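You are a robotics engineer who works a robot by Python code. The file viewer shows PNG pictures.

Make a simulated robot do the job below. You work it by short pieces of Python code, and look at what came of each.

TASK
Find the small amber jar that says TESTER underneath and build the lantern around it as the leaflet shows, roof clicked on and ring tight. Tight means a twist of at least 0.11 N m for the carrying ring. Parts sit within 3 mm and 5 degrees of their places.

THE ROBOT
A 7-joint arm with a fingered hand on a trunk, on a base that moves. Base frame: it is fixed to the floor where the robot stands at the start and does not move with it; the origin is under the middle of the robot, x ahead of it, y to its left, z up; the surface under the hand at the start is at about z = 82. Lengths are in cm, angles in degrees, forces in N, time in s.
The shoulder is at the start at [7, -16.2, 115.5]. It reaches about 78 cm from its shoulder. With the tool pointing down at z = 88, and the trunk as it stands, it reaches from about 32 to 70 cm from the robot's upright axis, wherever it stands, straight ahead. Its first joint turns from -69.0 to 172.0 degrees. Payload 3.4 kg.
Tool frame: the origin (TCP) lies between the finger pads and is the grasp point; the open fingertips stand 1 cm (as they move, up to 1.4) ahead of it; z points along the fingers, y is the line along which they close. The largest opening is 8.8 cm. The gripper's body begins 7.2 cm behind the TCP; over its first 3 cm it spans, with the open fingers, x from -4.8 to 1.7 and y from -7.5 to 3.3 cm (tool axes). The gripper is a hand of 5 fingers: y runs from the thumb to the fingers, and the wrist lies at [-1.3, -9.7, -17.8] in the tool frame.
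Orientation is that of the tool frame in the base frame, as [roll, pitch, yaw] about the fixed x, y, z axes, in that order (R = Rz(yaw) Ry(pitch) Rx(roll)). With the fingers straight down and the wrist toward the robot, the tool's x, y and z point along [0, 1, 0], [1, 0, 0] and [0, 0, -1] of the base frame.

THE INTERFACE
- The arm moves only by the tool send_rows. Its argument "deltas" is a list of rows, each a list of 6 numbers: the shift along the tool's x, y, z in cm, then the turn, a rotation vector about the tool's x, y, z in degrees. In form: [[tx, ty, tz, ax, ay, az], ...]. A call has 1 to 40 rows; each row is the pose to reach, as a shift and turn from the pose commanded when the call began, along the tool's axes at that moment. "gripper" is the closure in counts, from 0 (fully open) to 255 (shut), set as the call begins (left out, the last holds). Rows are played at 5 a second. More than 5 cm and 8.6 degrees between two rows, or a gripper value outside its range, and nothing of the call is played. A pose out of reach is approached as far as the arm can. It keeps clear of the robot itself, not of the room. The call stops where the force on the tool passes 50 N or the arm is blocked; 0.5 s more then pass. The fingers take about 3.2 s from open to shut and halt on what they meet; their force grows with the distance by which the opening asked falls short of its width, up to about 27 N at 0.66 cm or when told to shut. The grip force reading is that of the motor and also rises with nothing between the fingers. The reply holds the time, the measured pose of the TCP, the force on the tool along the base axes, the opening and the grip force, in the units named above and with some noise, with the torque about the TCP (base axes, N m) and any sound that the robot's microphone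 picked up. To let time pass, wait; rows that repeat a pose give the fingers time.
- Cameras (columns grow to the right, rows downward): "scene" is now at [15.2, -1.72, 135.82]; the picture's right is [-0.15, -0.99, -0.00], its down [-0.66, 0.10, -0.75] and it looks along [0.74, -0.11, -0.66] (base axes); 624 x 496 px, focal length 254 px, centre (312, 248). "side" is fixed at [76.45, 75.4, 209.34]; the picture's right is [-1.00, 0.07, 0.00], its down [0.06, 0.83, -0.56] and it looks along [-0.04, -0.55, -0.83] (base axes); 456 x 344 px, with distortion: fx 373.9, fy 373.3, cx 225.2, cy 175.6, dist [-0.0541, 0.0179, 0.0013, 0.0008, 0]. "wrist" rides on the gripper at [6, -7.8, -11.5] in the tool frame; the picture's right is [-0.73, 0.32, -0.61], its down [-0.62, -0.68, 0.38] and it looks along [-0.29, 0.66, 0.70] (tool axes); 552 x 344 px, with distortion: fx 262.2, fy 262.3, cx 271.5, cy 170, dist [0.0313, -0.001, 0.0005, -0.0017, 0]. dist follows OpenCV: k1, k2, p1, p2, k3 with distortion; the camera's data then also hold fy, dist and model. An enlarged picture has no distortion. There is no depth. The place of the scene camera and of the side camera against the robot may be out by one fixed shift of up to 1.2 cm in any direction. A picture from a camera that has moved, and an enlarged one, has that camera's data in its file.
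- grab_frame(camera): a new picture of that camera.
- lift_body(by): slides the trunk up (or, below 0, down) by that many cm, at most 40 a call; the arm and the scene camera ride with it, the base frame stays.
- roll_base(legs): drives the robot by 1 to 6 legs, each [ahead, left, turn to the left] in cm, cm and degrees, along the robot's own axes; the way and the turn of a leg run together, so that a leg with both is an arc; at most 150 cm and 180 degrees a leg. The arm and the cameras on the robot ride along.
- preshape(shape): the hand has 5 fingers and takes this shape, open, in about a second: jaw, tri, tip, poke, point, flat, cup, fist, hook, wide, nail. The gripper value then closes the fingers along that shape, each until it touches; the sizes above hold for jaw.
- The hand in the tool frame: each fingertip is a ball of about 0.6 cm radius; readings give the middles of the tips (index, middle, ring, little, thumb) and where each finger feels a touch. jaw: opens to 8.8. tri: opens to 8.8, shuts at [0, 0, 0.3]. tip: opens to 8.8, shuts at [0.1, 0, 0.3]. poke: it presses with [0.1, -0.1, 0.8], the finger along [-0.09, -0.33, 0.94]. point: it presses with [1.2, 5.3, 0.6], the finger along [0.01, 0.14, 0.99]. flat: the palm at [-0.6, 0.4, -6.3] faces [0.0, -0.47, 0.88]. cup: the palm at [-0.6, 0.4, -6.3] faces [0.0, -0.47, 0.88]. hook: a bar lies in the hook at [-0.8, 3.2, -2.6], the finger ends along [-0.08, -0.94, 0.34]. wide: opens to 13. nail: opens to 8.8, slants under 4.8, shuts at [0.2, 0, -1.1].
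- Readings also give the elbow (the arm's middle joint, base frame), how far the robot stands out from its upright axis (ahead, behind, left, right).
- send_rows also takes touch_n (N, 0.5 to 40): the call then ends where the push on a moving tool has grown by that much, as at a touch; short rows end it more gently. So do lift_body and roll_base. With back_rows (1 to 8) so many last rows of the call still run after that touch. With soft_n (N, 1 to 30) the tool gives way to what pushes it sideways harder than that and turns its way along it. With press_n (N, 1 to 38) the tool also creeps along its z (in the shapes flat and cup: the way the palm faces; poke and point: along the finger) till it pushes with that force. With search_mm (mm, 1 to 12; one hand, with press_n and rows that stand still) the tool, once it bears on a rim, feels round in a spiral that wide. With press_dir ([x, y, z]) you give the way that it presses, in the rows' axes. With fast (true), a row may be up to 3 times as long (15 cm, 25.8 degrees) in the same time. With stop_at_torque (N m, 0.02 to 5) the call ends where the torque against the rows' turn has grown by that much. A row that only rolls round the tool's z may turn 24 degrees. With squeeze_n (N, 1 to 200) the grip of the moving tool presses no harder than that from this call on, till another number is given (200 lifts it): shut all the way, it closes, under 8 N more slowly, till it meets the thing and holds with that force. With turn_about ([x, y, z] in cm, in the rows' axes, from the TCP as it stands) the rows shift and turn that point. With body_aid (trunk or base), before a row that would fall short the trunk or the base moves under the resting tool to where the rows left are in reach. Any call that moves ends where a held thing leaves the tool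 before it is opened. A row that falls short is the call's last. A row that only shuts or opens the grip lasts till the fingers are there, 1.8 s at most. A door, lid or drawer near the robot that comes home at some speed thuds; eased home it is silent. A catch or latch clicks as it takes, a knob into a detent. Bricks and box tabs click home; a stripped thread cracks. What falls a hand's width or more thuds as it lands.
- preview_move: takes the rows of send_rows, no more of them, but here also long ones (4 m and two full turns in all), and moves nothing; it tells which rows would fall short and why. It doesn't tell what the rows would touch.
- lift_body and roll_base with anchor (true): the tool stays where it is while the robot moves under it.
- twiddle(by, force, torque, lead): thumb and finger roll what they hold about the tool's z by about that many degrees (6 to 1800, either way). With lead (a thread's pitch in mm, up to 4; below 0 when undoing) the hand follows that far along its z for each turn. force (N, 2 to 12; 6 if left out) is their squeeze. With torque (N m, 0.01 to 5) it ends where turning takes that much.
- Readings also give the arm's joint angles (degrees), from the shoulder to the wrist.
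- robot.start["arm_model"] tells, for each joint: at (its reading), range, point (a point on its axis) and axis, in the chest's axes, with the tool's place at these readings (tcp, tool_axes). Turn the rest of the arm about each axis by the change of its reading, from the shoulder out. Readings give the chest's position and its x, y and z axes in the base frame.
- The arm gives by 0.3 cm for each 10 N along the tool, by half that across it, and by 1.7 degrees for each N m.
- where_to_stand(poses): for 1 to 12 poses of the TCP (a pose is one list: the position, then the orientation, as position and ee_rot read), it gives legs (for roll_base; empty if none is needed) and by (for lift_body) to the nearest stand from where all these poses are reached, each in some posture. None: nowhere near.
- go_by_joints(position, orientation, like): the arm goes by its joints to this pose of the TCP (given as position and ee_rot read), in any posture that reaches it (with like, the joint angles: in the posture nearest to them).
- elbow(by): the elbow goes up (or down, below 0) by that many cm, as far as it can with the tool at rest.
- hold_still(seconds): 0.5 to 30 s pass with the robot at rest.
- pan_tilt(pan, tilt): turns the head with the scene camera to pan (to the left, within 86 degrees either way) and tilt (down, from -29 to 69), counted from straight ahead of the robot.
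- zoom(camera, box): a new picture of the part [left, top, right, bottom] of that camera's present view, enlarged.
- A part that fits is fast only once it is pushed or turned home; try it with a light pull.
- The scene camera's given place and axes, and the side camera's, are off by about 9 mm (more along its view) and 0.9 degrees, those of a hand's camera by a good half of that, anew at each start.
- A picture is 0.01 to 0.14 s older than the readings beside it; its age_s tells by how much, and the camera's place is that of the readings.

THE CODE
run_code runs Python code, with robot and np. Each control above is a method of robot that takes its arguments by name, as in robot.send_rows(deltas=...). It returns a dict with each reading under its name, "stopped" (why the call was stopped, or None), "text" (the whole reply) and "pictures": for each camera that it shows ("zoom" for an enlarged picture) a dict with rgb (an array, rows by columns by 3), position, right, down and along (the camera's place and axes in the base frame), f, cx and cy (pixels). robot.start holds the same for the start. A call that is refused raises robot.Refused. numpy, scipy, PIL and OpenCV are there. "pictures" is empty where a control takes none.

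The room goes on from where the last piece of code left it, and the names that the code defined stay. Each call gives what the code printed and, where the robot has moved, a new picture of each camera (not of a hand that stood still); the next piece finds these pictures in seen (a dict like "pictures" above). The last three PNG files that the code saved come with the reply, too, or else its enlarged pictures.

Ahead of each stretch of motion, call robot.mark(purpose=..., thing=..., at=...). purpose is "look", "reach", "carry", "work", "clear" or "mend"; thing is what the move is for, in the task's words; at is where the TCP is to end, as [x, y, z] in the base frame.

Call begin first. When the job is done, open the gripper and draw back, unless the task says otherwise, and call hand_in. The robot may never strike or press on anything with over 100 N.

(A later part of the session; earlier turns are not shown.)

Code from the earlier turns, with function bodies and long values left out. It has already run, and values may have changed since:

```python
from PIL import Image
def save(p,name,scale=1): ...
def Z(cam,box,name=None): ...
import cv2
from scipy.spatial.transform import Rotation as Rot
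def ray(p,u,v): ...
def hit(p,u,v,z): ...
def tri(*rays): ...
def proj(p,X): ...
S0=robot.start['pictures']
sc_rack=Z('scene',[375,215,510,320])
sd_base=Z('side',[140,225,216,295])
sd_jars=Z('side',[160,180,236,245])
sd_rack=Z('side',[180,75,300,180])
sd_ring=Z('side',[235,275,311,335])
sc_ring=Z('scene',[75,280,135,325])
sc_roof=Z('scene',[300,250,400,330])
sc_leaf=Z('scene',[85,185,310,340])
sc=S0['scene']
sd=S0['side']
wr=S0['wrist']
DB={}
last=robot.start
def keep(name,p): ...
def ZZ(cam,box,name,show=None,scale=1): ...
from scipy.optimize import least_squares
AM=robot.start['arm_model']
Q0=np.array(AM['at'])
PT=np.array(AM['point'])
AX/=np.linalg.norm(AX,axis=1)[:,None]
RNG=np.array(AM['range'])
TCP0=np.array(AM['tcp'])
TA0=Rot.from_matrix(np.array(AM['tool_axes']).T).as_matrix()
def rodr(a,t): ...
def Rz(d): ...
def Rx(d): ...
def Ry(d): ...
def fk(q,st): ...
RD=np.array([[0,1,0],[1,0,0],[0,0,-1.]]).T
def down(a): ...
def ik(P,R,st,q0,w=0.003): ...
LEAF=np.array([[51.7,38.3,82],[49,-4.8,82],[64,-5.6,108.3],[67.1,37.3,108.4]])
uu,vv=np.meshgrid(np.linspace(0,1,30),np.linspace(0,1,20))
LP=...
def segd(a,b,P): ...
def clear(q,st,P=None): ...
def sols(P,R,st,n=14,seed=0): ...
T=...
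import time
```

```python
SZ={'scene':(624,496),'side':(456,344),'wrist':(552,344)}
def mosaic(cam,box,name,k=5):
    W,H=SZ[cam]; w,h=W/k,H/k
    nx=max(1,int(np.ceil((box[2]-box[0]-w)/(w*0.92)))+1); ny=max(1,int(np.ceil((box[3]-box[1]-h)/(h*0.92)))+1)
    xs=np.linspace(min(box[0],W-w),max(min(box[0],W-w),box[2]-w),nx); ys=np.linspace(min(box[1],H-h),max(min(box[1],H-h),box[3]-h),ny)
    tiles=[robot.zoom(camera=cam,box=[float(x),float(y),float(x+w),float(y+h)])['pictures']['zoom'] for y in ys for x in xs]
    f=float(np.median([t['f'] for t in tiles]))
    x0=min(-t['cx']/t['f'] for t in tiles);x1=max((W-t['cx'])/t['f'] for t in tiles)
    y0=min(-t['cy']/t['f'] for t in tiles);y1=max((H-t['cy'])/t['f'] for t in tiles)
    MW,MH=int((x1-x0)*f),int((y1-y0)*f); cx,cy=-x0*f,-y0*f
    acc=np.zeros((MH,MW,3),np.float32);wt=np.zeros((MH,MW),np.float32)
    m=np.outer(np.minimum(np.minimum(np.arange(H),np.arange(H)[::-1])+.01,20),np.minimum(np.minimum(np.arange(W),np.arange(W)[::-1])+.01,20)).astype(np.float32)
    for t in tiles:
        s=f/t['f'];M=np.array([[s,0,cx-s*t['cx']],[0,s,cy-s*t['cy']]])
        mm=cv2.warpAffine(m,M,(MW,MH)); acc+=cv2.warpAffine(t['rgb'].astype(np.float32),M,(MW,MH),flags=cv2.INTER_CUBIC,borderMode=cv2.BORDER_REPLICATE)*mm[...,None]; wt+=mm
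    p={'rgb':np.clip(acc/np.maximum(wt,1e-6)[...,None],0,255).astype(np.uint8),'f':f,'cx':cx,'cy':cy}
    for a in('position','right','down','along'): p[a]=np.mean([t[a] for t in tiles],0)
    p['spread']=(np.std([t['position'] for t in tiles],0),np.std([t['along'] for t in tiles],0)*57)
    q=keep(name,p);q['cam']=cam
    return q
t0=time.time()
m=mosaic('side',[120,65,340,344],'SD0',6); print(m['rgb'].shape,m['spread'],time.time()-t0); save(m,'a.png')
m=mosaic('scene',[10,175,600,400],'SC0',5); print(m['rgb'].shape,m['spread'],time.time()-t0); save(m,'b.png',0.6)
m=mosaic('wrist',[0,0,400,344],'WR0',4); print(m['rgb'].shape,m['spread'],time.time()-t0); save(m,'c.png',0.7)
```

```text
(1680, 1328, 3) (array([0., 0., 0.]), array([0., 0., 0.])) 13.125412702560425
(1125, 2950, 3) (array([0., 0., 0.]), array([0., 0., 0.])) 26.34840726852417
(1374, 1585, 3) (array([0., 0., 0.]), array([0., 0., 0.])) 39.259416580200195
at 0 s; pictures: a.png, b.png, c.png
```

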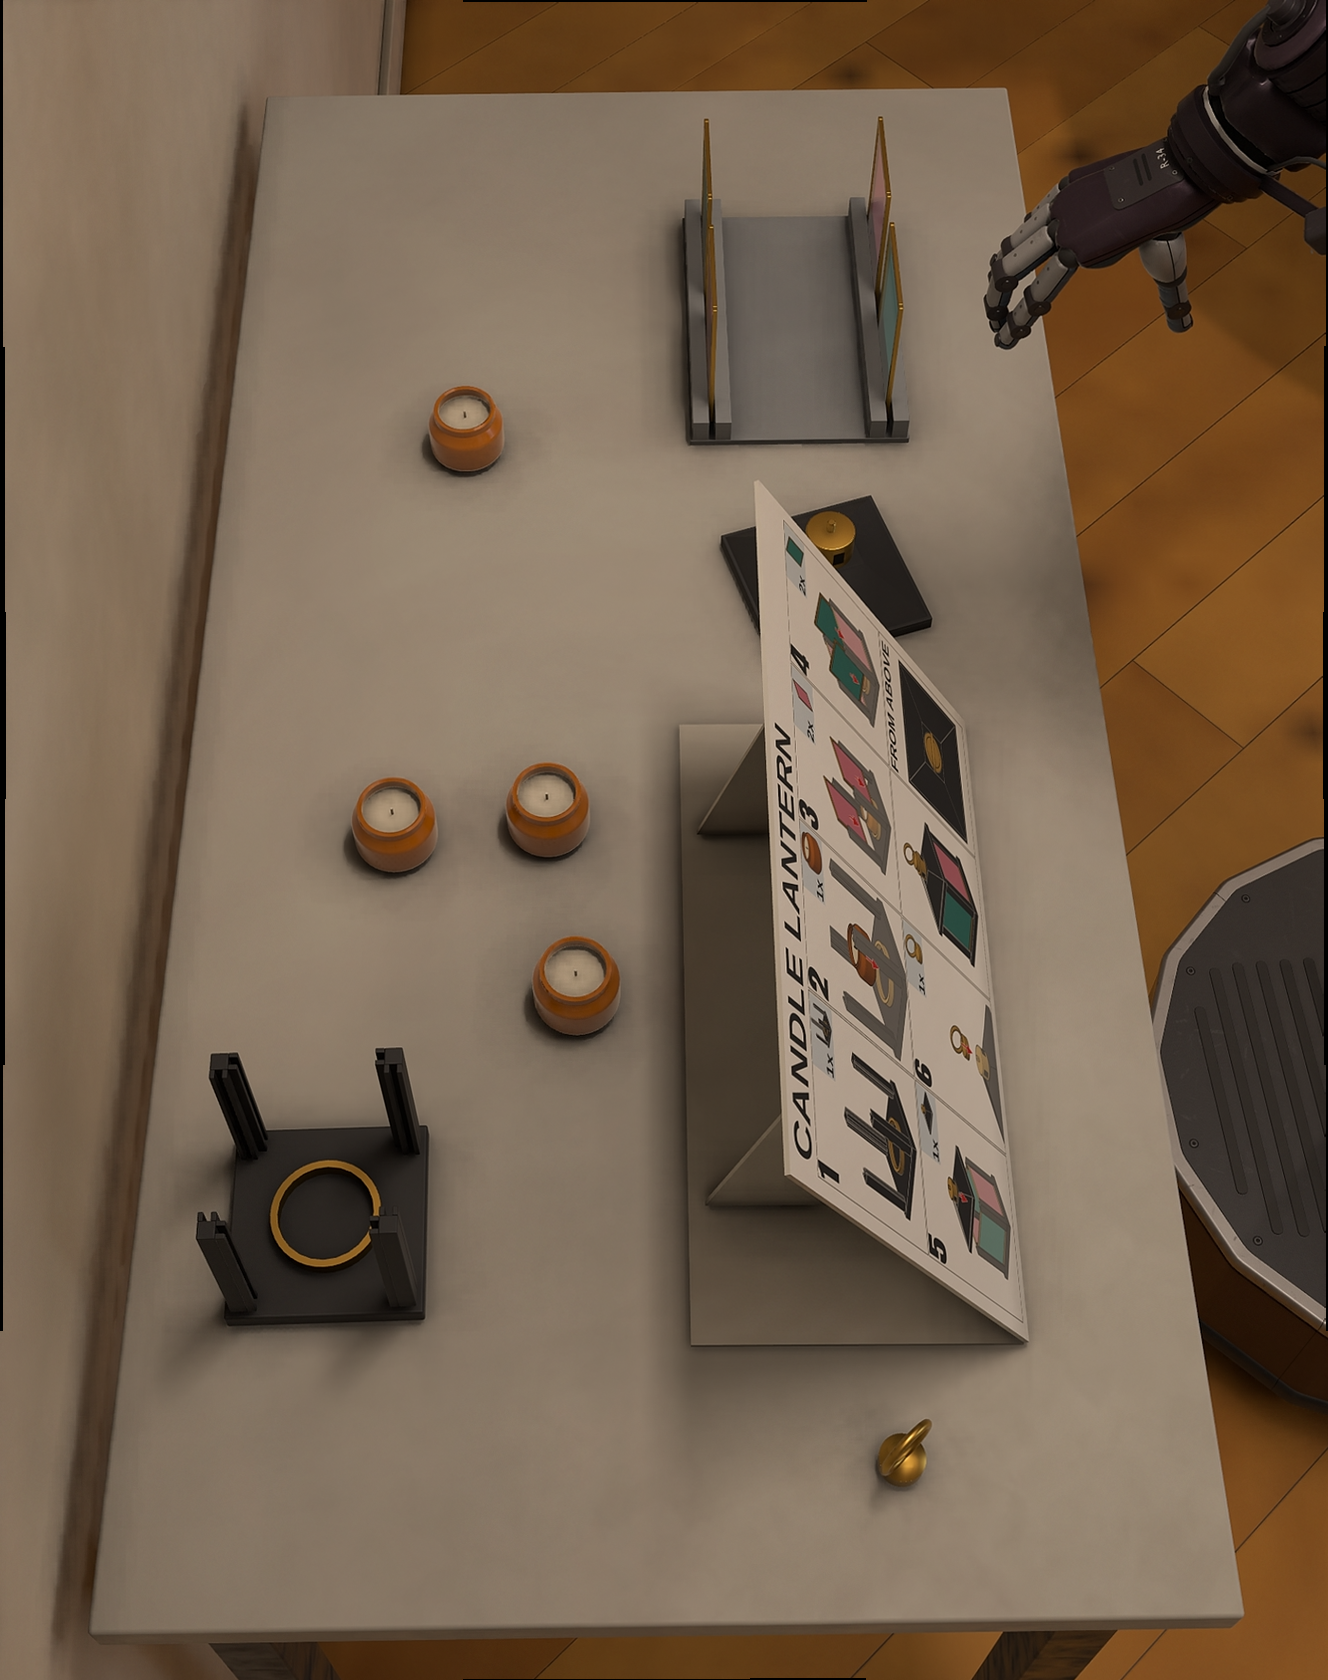

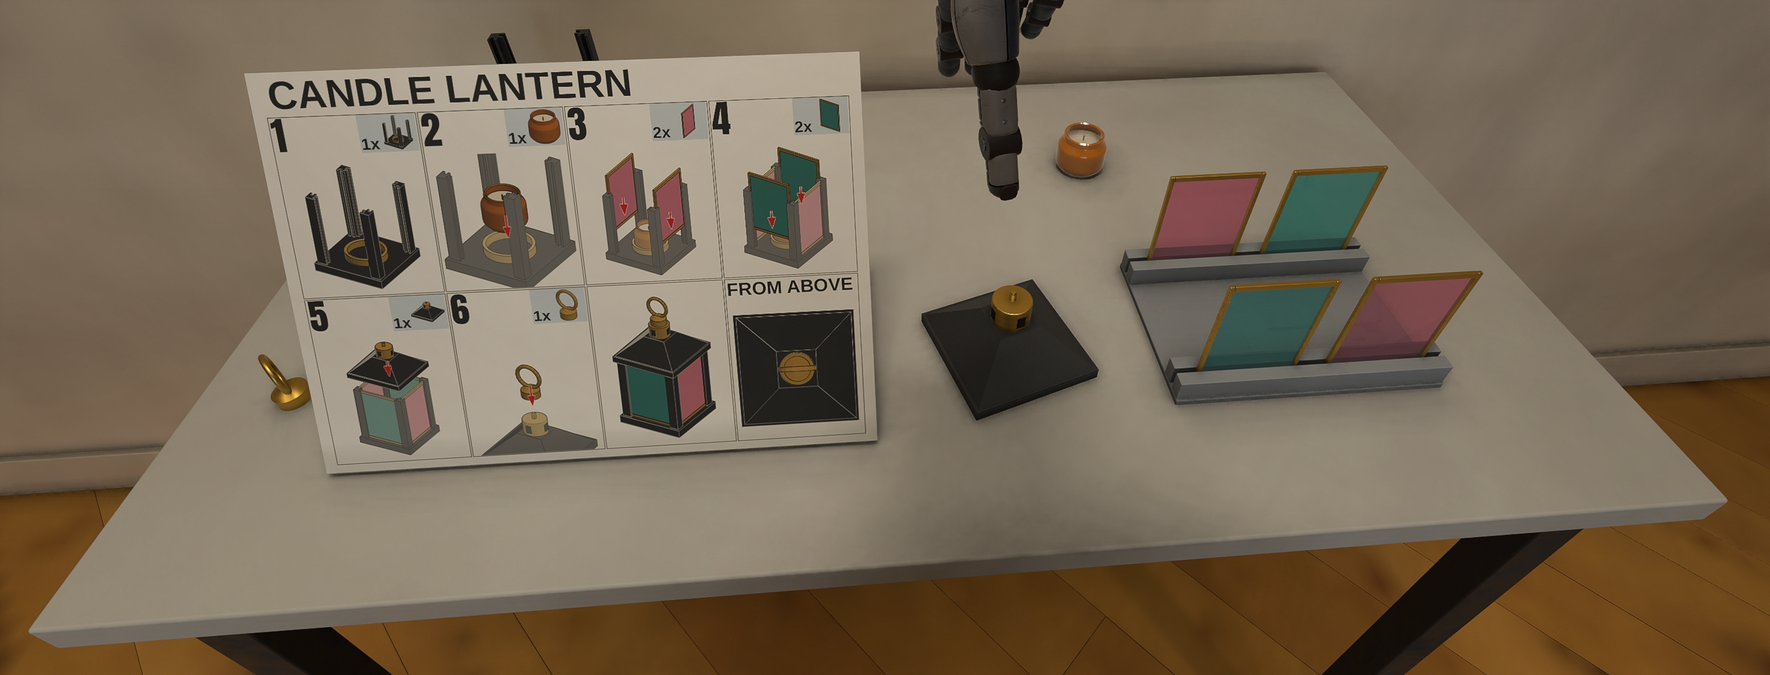

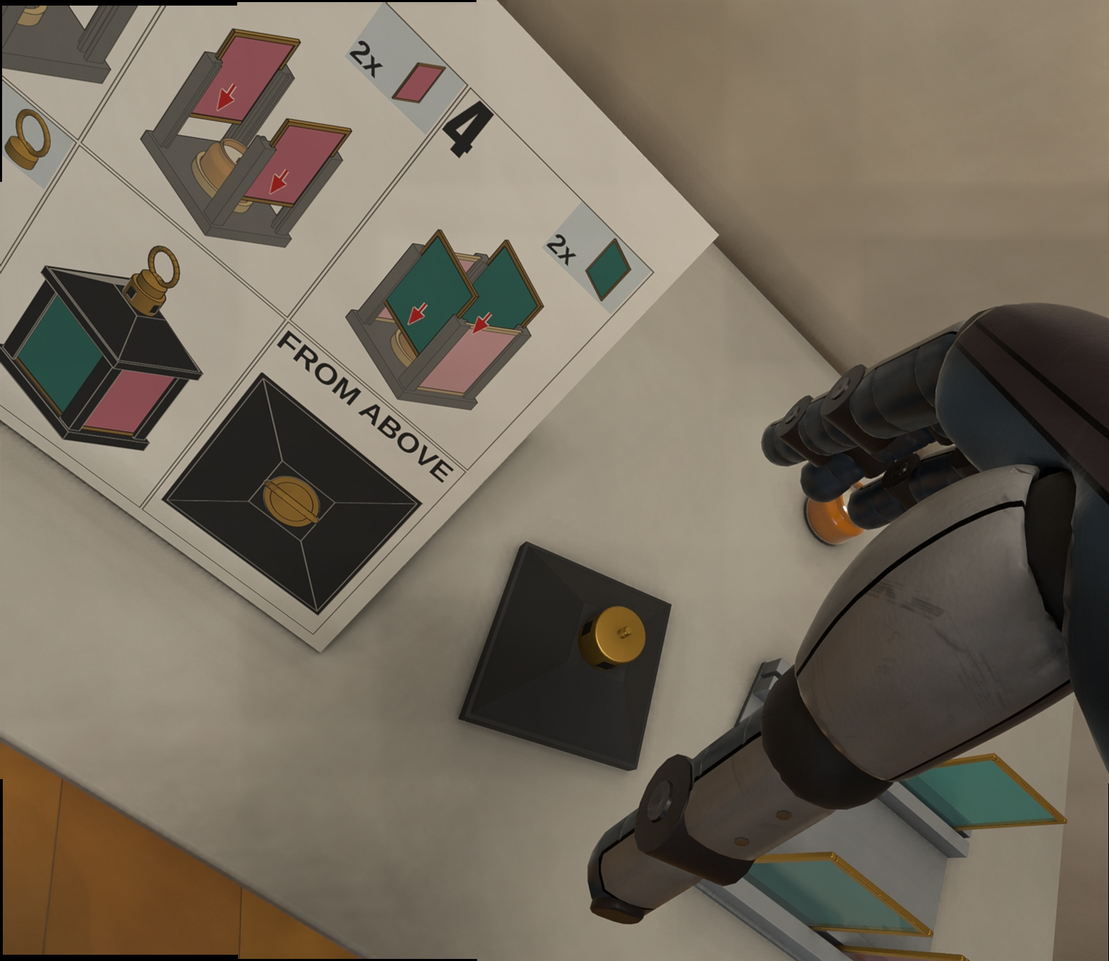

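```python
def margin(q): 
    m=np.minimum(q-RNG[:,0],RNG[:,1]-q); m[3]=min(m[3],q[3]-20); return m.min()
def ikm(P,R,st,q0,w=0.0005):
    def f(q):
        p,r,_=fk(q,st)
        m=np.minimum(q-RNG[:,0],RNG[:,1]-q)
        return np.r_[p-P,30*Rot.from_matrix(r@R.T).as_rotvec(),w*(q-q0),0.004*np.maximum(25-m,0)]
    s=least_squares(f,np.clip(q0,RNG[:,0]+1.1,RNG[:,1]-1.1),bounds=(RNG[:,0]+1,RNG[:,1]-1),max_nfev=50)
    return s.x,np.linalg.norm(s.fun[:6])
T={'A':([81.5,-30.5,86],-20),'C':([77,3,86],80),'D':([76,15.4,86],100),'Lj0':([91,28.7,87],-3),'Lfar':([95.5,28.7,94],-3),'Lnear':([86.5,28.7,94],-3),'LnearUp':([86.5,28.7,108],-3),'Lleft':([91,33.3,94],87),'pane':([50,-36,93],-3),'pane2':([62,-47,93],-3),'pane3':([49,-47,93],-3),'roof':([56.7,-16.5,87],-70)}
qs=np.array([90,60,-120,90,60,-30,40.])
for st in [(31,12,25,125),(31,18,20,125),(32,14,25,118),(31,12,25,132),(30,22,15,125)]:
    print(st)
    for k,(P,a) in T.items():
        q,e=ikm(np.array(P,float),down(a),st,qs)
        print('  ',k,round(e,2),q.round(0),round(margin(q)),clear(q,st).min().round(1))
```

```text
(31, 12, 25, 125)
   A 0.0 [  71.   97. -123.   87.   23.  -18.   99.] 24 17.2
   C 0.0 [  66.   77. -108.  105.  107.  -21.  -50.] 39 5.7
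   D 0.0 [  71.   57. -109.  100.  105.  -28.  -50.] 38 5.7
   Lj0 0.0 [  81.   16. -119.   68.   50.  -59.  104.] 22 6.1
   Lfar 0.0 [  89.   16. -121.   62.   63.  -57.   93.] 24 9.5
   Lnear 0.0 [  96.   18. -127.   89.   57.  -65.  116.] 16 5.9
   LnearUp 0.0 [ 118.   19. -130.   95.   76.  -66.  107.] 15 13.5
   Lleft 0.0 [ 77.  20. -93.  46. 114. -48. -49.] 26 5.6
   pane 0.0 [  55.  137. -142.  104.   59.   29.   27.] 5 20.3
   pane2 0.0 [  10.  101. -126.   67.   83.   59.   51.] 21 18.5
   pane3 0.0 [  78.  139. -138.   69.    4.   41.   76.] 8 20.3
   roof 3.16 [  46.   97. -123.  142.   12.  -80.  171.] 1 1.4
(31, 18, 20, 125)
   A 0.0 [  70.   91. -122.   73.   50.   -9.   71.] 25 15.8
   C 0.0 [  62.   77. -102.   99.  120.  -28.  -68.] 44 4.1
   D 0.0 [  71.   59. -109.   98.  113.  -32.  -63.] 38 4.0
   Lj0 0.0 [  82.   20. -121.   74.   47.  -57.  105.] 24 6.5
   Lfar 0.0 [  89.   20. -119.   69.   58.  -56.   92.] 25 9.5
   Lnear 0.0 [  96.   22. -127.   95.   52.  -65.  115.] 16 5.9
   LnearUp 0.0 [ 119.   23. -129.  101.   72.  -65.  106.] 16 13.5
   Lleft 0.0 [ 77.  23. -93.  52. 114. -49. -51.] 32 5.5
   pane 0.0 [  56.  129. -137.   90.   46.   33.   44.] 10 21.4
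   pane2 0.0 [ 108.  118. -128.   39.  -39.   53.  105.] 19 20.0
   pane3 0.0 [  96.  131. -129.   44.  -24.   56.   90.] 16 21.4
   roof 0.11 [ 14.  96. -92. 139.   9. -80. 171.] 1 -1.2
(32, 14, 25, 118)
   A 0.0 [  88.  112. -118.   94.   55.  -30.   52.] 29 14.0
   C 0.0 [  88.   88. -119.  115.  105.  -31.  -45.] 28 5.2
   D 0.0 [  83.   65. -111.  112.  103.  -34.  -44.] 32 3.2
   Lj0 0.0 [  94.   22. -125.   84.   56.  -62.  109.] 19 4.1
   Lfar 0.0 [ 101.   22. -124.   76.   67.  -60.   94.] 21 6.3
   Lnear 0.0 [ 109.   22. -130.  100.   64.  -67.  116.] 14 5.9
   LnearUp 0.0 [ 129.   21. -131.   99.   85.  -67.  101.] 14 13.0
   Lleft 0.0 [ 83.  29. -91.  63. 108. -52. -36.] 29 1.6
   pane 0.0 [  31.  132. -138.  103.   67.   50.   29.] 9 15.7
   pane2 0.0 [  87.  135. -109.   66.  134.  -49.  -61.] 12 15.7
   pane3 0.0 [  64.  138. -135.   66.   14.   50.   74.] 9 15.7
   roof 5.67 [ 19. 105. -97. 143.  14. -75. 171.] 1 2.5
(31, 12, 25, 132)
   A 0.0 [  38.   84. -105.   74.  -14.  -16.  146.] 26 17.5
   C 0.0 [  70.   66. -127.   93.  -19.   10.   79.] 20 6.1
   D 0.0 [  63.   50. -110.   87.  116.  -23.  -66.] 37 6.4
   Lj0 0.0 [  67.   12. -110.   52.   41.  -54.   99.] 27 5.8
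   Lfar 0.0 [  77.   13. -114.   51.   54.  -53.   90.] 28 11.2
   Lnear 0.0 [  84.   16. -125.   80.   48.  -63.  117.] 18 5.9
   LnearUp 0.0 [ 107.   19. -129.   94.   66.  -66.  113.] 15 13.5
   Lleft 0.0 [ 67.  11. -80.  26. 109. -50. -63.] 6 7.6
   pane 3.61 [  77.  142. -146.  105.  -97.  -10.  171.] 1 24.0
   pane2 0.0 [  -2.   87. -123.   55.   94.   62.   51.] 19 21.3
   pane3 0.0 [ 100.  143. -136.   58.  -24.   43.   86.] 4 25.2
   roof 2.65 [-29.  80. -49. 128.   8. -80. 171.] 1 0.9
(30, 22, 15, 125)
   A 0.0 [  60.   82. -111.   59.  113.  -10.    5.] 36 13.6
   C 0.0 [  67.   73. -105.   91.  129.  -34.  -79.] 35 2.6
   D 0.0 [  73.   56. -110.   93.  121.  -36.  -74.] 37 2.6
   Lj0 0.0 [  79.   20. -115.   73.   44.  -56.   98.] 25 4.9
   Lfar 0.0 [  86.   20. -113.   67.   56.  -56.   85.] 25 8.2
   Lnear 0.0 [  95.   22. -125.   94.   50.  -62.  110.] 19 5.9
   LnearUp 0.0 [ 117.   23. -127.  100.   71.  -63.  101.] 18 13.5
   Lleft 0.0 [ 77.  19. -92.  46. 117. -53. -59.] 26 4.8
   pane 0.0 [  21.  109. -126.   81.   72.   53.   37.] 21 23.3
   pane2 1.31 [ 152.  108. -133.   12.  107.  -67.  -81.] -8 17.2
   pane3 0.4 [ 122.  116. -131.   12.  -44.   73.   87.] -8 20.9
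   roof 0.0 [  57.  100. -124.  133.   13.  -75.  154.] 6 -1.3
at 0 s; pictures: none, as the robot has not moved
```

```python
def upd(r,show=True):
    global last; last=r
    if show: print(r['text'])
    return r
robot.mark(purpose='reach',thing='small amber jar',at=[75.6,21.9,127.5])
upd(robot.lift_body(by=12),False)
upd(robot.roll_base(legs=[[32.6,5.0,25]]))
```

```text
t: 4.1
position: [75.28, 21.79, 127.48]
ee_rot: [-179.9, -0.1, 115.0]
ft_force: [-0.6, -0.2, 0.1]
ft_torque: [-0.01, 0.03, 0.01]
opening: 8.76
finger_force: 0.1
shape: jaw
fingertips: [[0.47, 4.9, 0.2], [-0.84, 5.02, 0.27], [-2.29, 4.93, -0.03], [-3.59, 4.76, -1.61], [0.03, -4.95, 0.13]]
joint angles: [141.3, 41.9, -112.7, 121.0, 92.5, -73.4, 76.7]
elbow: [66.52, -9.78, 146.0]
trunk travel left (down, up): [-76.1, 17.9]
robot x, y, heading: [30.38, 12.21, 25.0]
stands out: [51.3, 26.1, 26.1, 41.9]
chest position: [30.95, 11.97, 127.37]
chest axes: [[0.9066, 0.422, -0.0045], [-0.422, 0.9066, 0.0007], [0.0044, 0.0013, 1.0]]
head pan, tilt: [-8.4, 41.6]
at 4 s; pictures: scene, wrist, side
```

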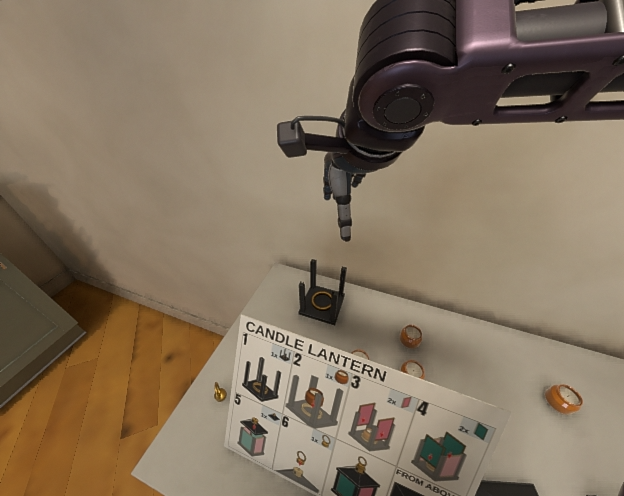

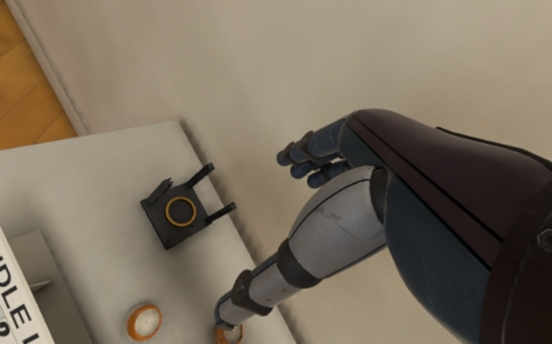

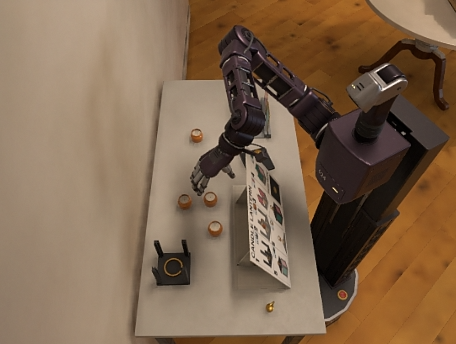

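```python
m=mosaic('scene',[125,245,600,496],'SC1',6); print(m['rgb'].shape); save(m,'a.png',0.6)
m=mosaic('wrist',[0,105,350,344],'WR1',5); print(m['rgb'].shape); save(m,'b.png',0.8)
m=ZZ('side',[180,140,256,197],'SD1h','c.png',2)
```

```text
(1505, 2849, 3)
(1198, 1733, 3)
at 4 s; pictures: a.png, b.png, c.png
```

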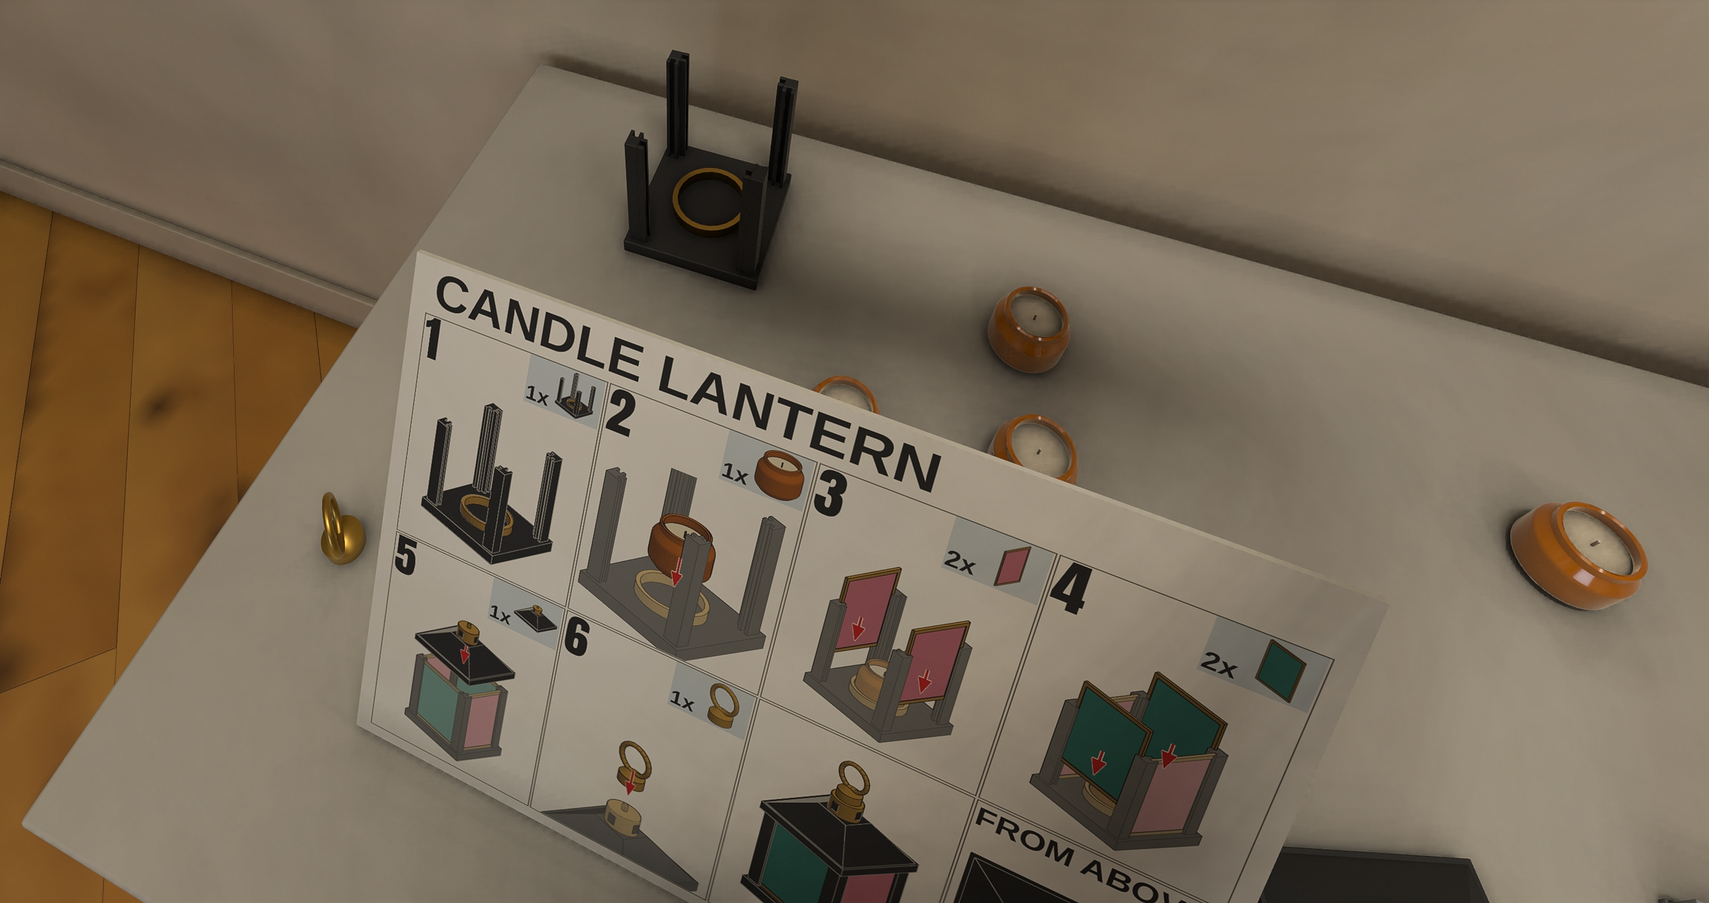

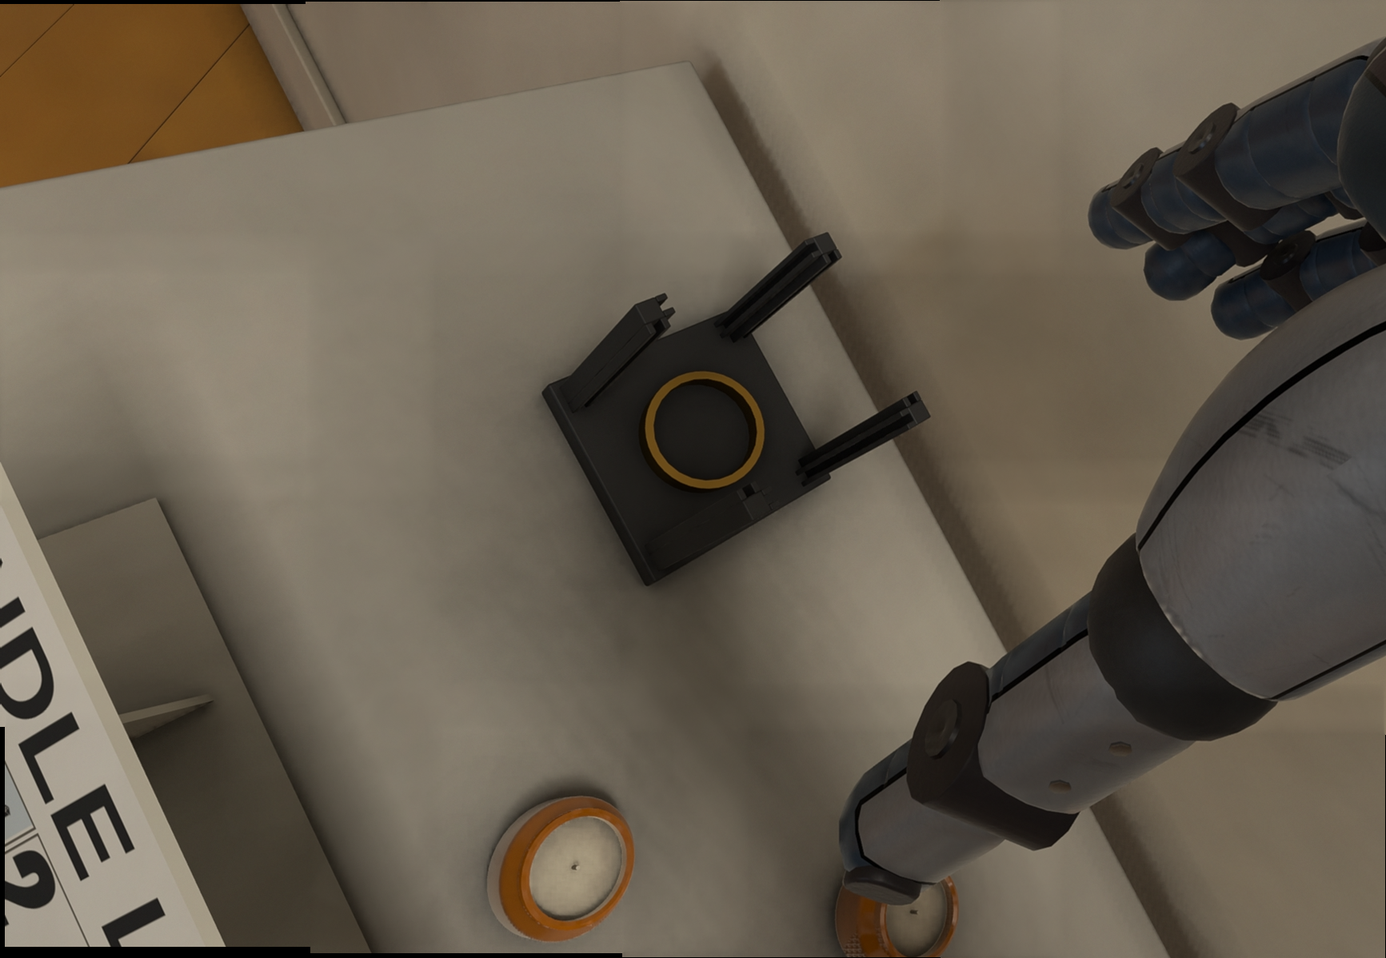

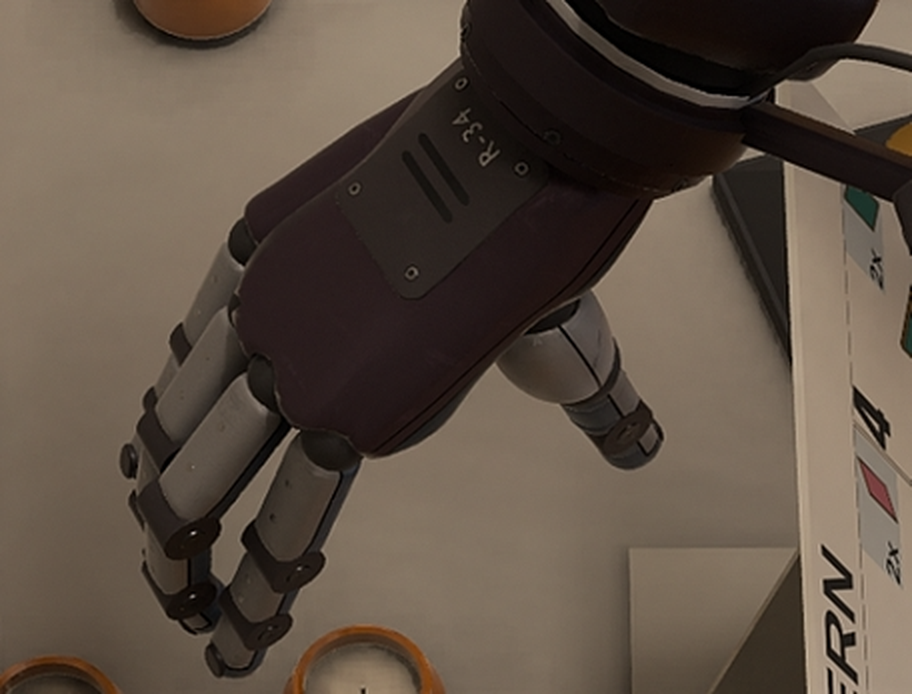

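```python
OBS=[]  # (picture, point, u, v, sigma)
def add(pic,scale,d,sig=1.2):
    global OBS
    for k,(u,v) in d.items():
        OBS=[o for o in OBS if not(o[0]==pic and o[1]==k)]
        OBS.append((pic,k,(u+.5)/scale-.5,(v+.5)/scale-.5,sig/min(scale,1.5)))
add('SD0',1,dict(tFL=(1243,1615),tBL=(90,1634),tFR=(1007,88),tBR=(267,98),wA=(465,411),wB=(392,809),wC=(547,794),wD=(576,971),rFR=(871,496),rFL=(931,622),rBR=(721,536),stud=(831,521),fBL=(691,1344),lFL=(425,1313),lFR=(428,1126),lTR=(758,481)))
add('SC0',.6,dict(tFL=(29,630),tFR=(1727,500),tBR=(1326,72),wA=(1084,135),rFR=(1098,370),rFL=(976,412),rBR=(1032,280),rBL=(922,314),stud=(1014,293),lTR=(859,53)))
add('WR0',.7,dict(rFR=(637,768),rBR=(671,604),rBL=(526,542),stud=(628,631),lTR=(718,236)))
OBS=[o for o in OBS if not(o[0]=='WR0' and o[1]=='rFR')]
add('SC1',.6,dict(tFL=(22,823),tBL=(543,65),wA=(1598,542),wB=(1035,315),wC=(1039,450),lFL=(624,242),lFR=(756,282),rBR=(1471,859),lTR=(1389,605)))
add('WR1',.8,dict(tBL=(690,61),wB=(917,912),wD=(577,867),fBL=(157,498),lFL=(547,388),lFR=(653,583)))
add('WR1',.8,{'T:index':(1119,216),'T:middle':(1177,268),'T:ring':(1244,307)},4)
add('SD1h',2,{'H:s1':(411,273),'H:s2':(354,189),'H:s3':(521,169),'H:s4':(461,84)})
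TOOLPTS={'T:index':[0.47,4.9,0.2],'T:middle':[-0.84,5.02,0.27],'T:ring':[-2.29,4.93,-0.03]}
CAL={'scene':np.zeros(6),'side':np.zeros(6),'wrist':np.zeros(6),'shift':np.zeros(3)}
PER={}
def camR(p):
    if '_R' not in p:
        U,_,V=np.linalg.svd(np.array([p['right'],p['down'],p['along']]).T); p['_R']=U@V
    return p['_R']
def skey(p): return (p['cam'],round(p['state']['t'],1)) if p['cam']!='side' else ('side',0)
def cpose(p,cal=None,per=None):
    cal=CAL if cal is None else cal; per=PER if per is None else per
    R=camR(p); e=cal[p['cam']]+per.get(skey(p),0)
    o=np.array(p['position'])+R@e[:3]
    if p['cam']=='scene': o=o+Rz(p['state']['robot x, y, heading'][2])@cal['shift']
    return o,R@Rot.from_rotvec(np.radians(e[3:])).as_matrix()
def C(p):
    if isinstance(p,str): p=DB[p]
    o,R=cpose(p); q=dict(p); q.update(position=o,right=R[:,0],down=R[:,1],along=R[:,2]); q.pop('_R',None); return q
def tool(st=None):
    st=last if st is None else st
    return np.array(st['position'],float),Rot.from_euler('xyz',st['ee_rot'],degrees=True).as_matrix()
PTS={}
EXTRA=[]
def BA(verbose=True,persig=(0.04,0.04)):
    from scipy.sparse import lil_matrix
    cnt={}
    for o in OBS: cnt.setdefault(o[1],[]).append(o)
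    names=[k for k,v in cnt.items() if len(v)>1 and k[:2]!='T:']
    for k in names:
        if k not in PTS:
            rs=[]
            for o in cnt[k]:
                a,d=ray(C(o[0]),o[2],o[3])
                if k[:2]=='H:':
                    P,R=tool(DB[o[0]]['state']); a,d=R.T@(a-P),R.T@d
                rs.append((a,d))
            PTS[k]=tri(*rs)[0]
    obs=[o for o in OBS if o[1] in names or o[1][:2]=='T:']
    pics=sorted({o[0] for o in obs}); keys=sorted({skey(DB[p]) for p in pics}-{('side',0)})
    idx={k:i for i,k in enumerate(names)}
    G={p:[o for o in obs if o[0]==p] for p in pics}
    TL={p:tool(DB[p]['state']) for p in pics}
    n0=21+6*len(keys)
    x0=np.r_[CAL['scene'],CAL['side'],CAL['wrist'],CAL['shift'],np.concatenate([PER.get(k,np.zeros(6)) for k in keys]),np.concatenate([PTS[k] for k in names])]
    def un(x): return {'scene':x[:6],'side':x[6:12],'wrist':x[12:18],'shift':x[18:21]},{k:x[21+6*i:27+6*i] for i,k in enumerate(keys)},x[n0:].reshape(-1,3)
    UV={p:np.array([o[2:5] for o in G[p]]) for p in pics}
    II={p:np.array([idx.get(o[1],0) for o in G[p]]) for p in pics}
    HH={p:[(j,o[1]) for j,o in enumerate(G[p]) if o[1][1]==':'] for p in pics}
    def f(x):
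        cal,per,X=un(x); out=[]
        for p in pics:
            d=DB[p]; o,R=cpose(d,cal,per); W=X[II[p]].copy()
            for j,k in HH[p]: W[j]=TL[p][0]+TL[p][1]@(np.array(TOOLPTS[k]) if k[0]=='T' else W[j])
            c=(W-o)@R; uv=c[:,:2]/c[:,2:]*d['f']+[d['cx'],d['cy']]
            out.append(((uv-UV[p][:,:2])/UV[p][:,2:]).ravel())
        out+= [cal['scene']/[.6,.6,.8,.6,.6,.6],cal['side']/[.9,.9,1.1,.6,.6,.6],cal['wrist']/[.3,.3,.45,.35,.35,.35],cal['shift']/.5]
        out+=[per[k]/np.repeat(persig,3) for k in keys]
        g=lambda k:X[idx[k]]
        zt=np.array([g(k)[2] for k in('tFL','tFR','tBL','tBR')]); out.append((zt-zt.mean())/.03)
        for e in EXTRA: out.append(np.atleast_1d(e(g)))
        return np.concatenate(out)
    s=least_squares(f,x0,loss='soft_l1',f_scale=2,max_nfev=25,x_scale='jac')
    cal,per,X=un(s.x); CAL.update(cal); PER.update(per)
    for k in names: PTS[k]=X[idx[k]]
    cov=np.linalg.pinv(s.jac.T@s.jac); sg=np.sqrt(np.diag(cov))
    if verbose:
        for i,k in enumerate(['scene','side','wrist','shift']): print(k,CAL[k],'+-',sg[6*i:min(6*i+6,21)])
        i=0
        for p in pics:
            r=s.fun[i:i+2*len(G[p])].reshape(-1,2); i+=2*len(G[p])
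            print(p,len(r),'rms',np.sqrt((r**2).mean()).round(2),[(o[1],rr.round(1)) for o,rr in zip(G[p],r) if np.abs(rr).max()>2.2],PER.get(skey(DB[p])))
    return {k:sg[n0+3*idx[k]:n0+3*idx[k]+3] for k in names}
EXTRA=[lambda g:(g('tFL')[2]-82)/.5]
sg=BA()
for k in PTS: print(k,PTS[k],sg[k])
```

```text
scene [ 0.39  0.03  0.24  0.11 -0.32 -0.29] +- [0.42 0.4  0.47 0.11 0.16 0.1 ]
side [-0.07 -0.6   0.8   0.38 -0.09  0.46] +- [0.45 0.33 0.3  0.13 0.17 0.14]
wrist [ 0.1  -0.06 -0.13 -0.05  0.2  -0.14] +- [0.09 0.09 0.28 0.23 0.19 0.13]
shift [ 0.02 -0.27 -0.07] +- [0.41 0.42 0.41]
SC0 10 rms 0.41 [] [ 0.   -0.01  0.01  0.01  0.    0.01]
SC1 9 rms 0.67 [('tBL', array([-2.4, -0.5]))] [-0.    0.01 -0.01 -0.   -0.   -0.01]
SD0 16 rms 0.34 [] None
WR0 4 rms 0.22 [] [-0.01  0.01 -0.   -0.01 -0.01 -0.  ]
WR1 9 rms 0.53 [] [ 0.01 -0.01  0.    0.01  0.01 -0.  ]
tFL [42.9  52.27 81.94] [0.21 0.15 0.3 ]
tBL [104.4   48.35  81.93] [0.33 0.23 0.3 ]
tFR [ 35.18 -67.13  81.94] [0.33 0.41 0.3 ]
tBR [ 96.85 -71.14  81.94] [0.49 0.46 0.3 ]
wA [ 81.36 -31.54  86.41] [0.37 0.27 0.32]
wB [87.11  1.36 86.41] [0.33 0.19 0.34]
wC [77.19  0.99 86.34] [0.31 0.18 0.34]
wD [76.12 13.68 86.46] [0.29 0.16 0.42]
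rFR [ 52.59 -24.06  83.05] [0.3  0.24 0.33]
rFL [ 49.96 -12.88  82.92] [0.28 0.21 0.33]
rBR [ 63.73 -21.33  83.1 ] [0.31 0.23 0.32]
stud [ 56.76 -17.22  89.27] [0.29 0.2  0.3 ]
fBL [71.05 35.65 82.47] [0.26 0.15 0.36]
lFL [86.06 32.92 83.33] [0.3  0.17 0.34]
lFR [85.55 21.73 83.5 ] [0.31 0.16 0.34]
lTR [ 63.77  -5.85 108.45] [0.29 0.14 0.23]
rBL [ 60.92 -10.29  83.02] [0.47 0.21 0.64]
at 4 s; pictures: none, as the robot has not moved
```

```python
def circ(c,r,R=np.eye(3),n=72):
    t=np.linspace(0,2*np.pi,n+1); return np.array(c)+(np.c_[r*np.cos(t),r*np.sin(t),0*t])@R.T
def view(p,X,half,lines=(),size=640,gamma=0.7,pts=(),up=(0,0,1)):
    # virtual camera aimed at X, showing +-half cm
    p=C(p); o=p['position']; a=np.array(X,float)-o; D=np.linalg.norm(a); a/=D
    r=np.cross(a,up); r/=np.linalg.norm(r); d=np.cross(a,r)
    f=size/2/half*D; v={'position':o,'right':r,'down':d,'along':a,'f':f,'cx':size/2,'cy':size/2}
    U,V=np.meshgrid(np.arange(size),np.arange(size))
    W=((U-size/2)/f)[...,None]*r+((V-size/2)/f)[...,None]*d+a
    if p.get('dist') is None:
        z=W@p['along']; m=np.stack([W@p['right']/z*p['f']+p['cx'],W@p['down']/z*p['f']+p['cy']],-1).astype(np.float32)
    else: m=proj(p,o+W.reshape(-1,3)).reshape(size,size,2).astype(np.float32)
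    im=cv2.remap(p['rgb'],m[...,0],m[...,1],cv2.INTER_CUBIC)
    im=np.ascontiguousarray((255*(im/255.)**gamma).astype(np.uint8))
    cols=[(0,255,0),(0,255,255),(255,0,255),(255,255,0)]
    for i,L in enumerate(lines):
        if isinstance(L,tuple): L,col=L
        else: col=(0,255,0)
        cv2.polylines(im,[np.round(proj(v,np.array(L,float))*16).astype(np.int32)],False,col,1,cv2.LINE_AA,4)
    for P in pts:
        u=np.round(proj(v,np.array(P,float))[0]*16).astype(int); cv2.circle(im,(int(u[0]),int(u[1])),40,(255,0,0),1,cv2.LINE_AA,4)
    v['rgb']=im; v['src']=p
    return v
def sheet(vs,name,cols=3):
    ims=[v['rgb'] for v in vs]
    cols=min(cols,len(ims))
    while len(ims)%cols: ims.append(np.zeros_like(ims[0]))
    Image.fromarray(np.vstack([np.hstack(ims[i:i+cols]) for i in range(0,len(ims),cols)])).save(name)
ZT=81.95
def jarlines(c,z=None):
    z=ZT if z is None else z
    return [circ([c[0],c[1],z+h],r) for h,r in [(0.4,2.7),(3.2,2.7),(4.6,2.2)]]
sheet([view(p,PTS[w]-[0,0,2],4,jarlines(PTS[w]),500) for p,w in [('SC0','wA'),('SC1','wA'),('SD0','wA'),('SC1','wB'),('SD0','wD'),('WR1','wD')]],'a.png')
sheet([view(p,[91.4,27,89],11,(),900,0.5) for p in ['SC1','SD0']],'b.png')
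sheet([view(p,[91.4,27,89],11,(),900,0.5) for p in ['WR1']],'c.png')
```

```text
at 4 s; pictures: a.png, b.png, c.png
```

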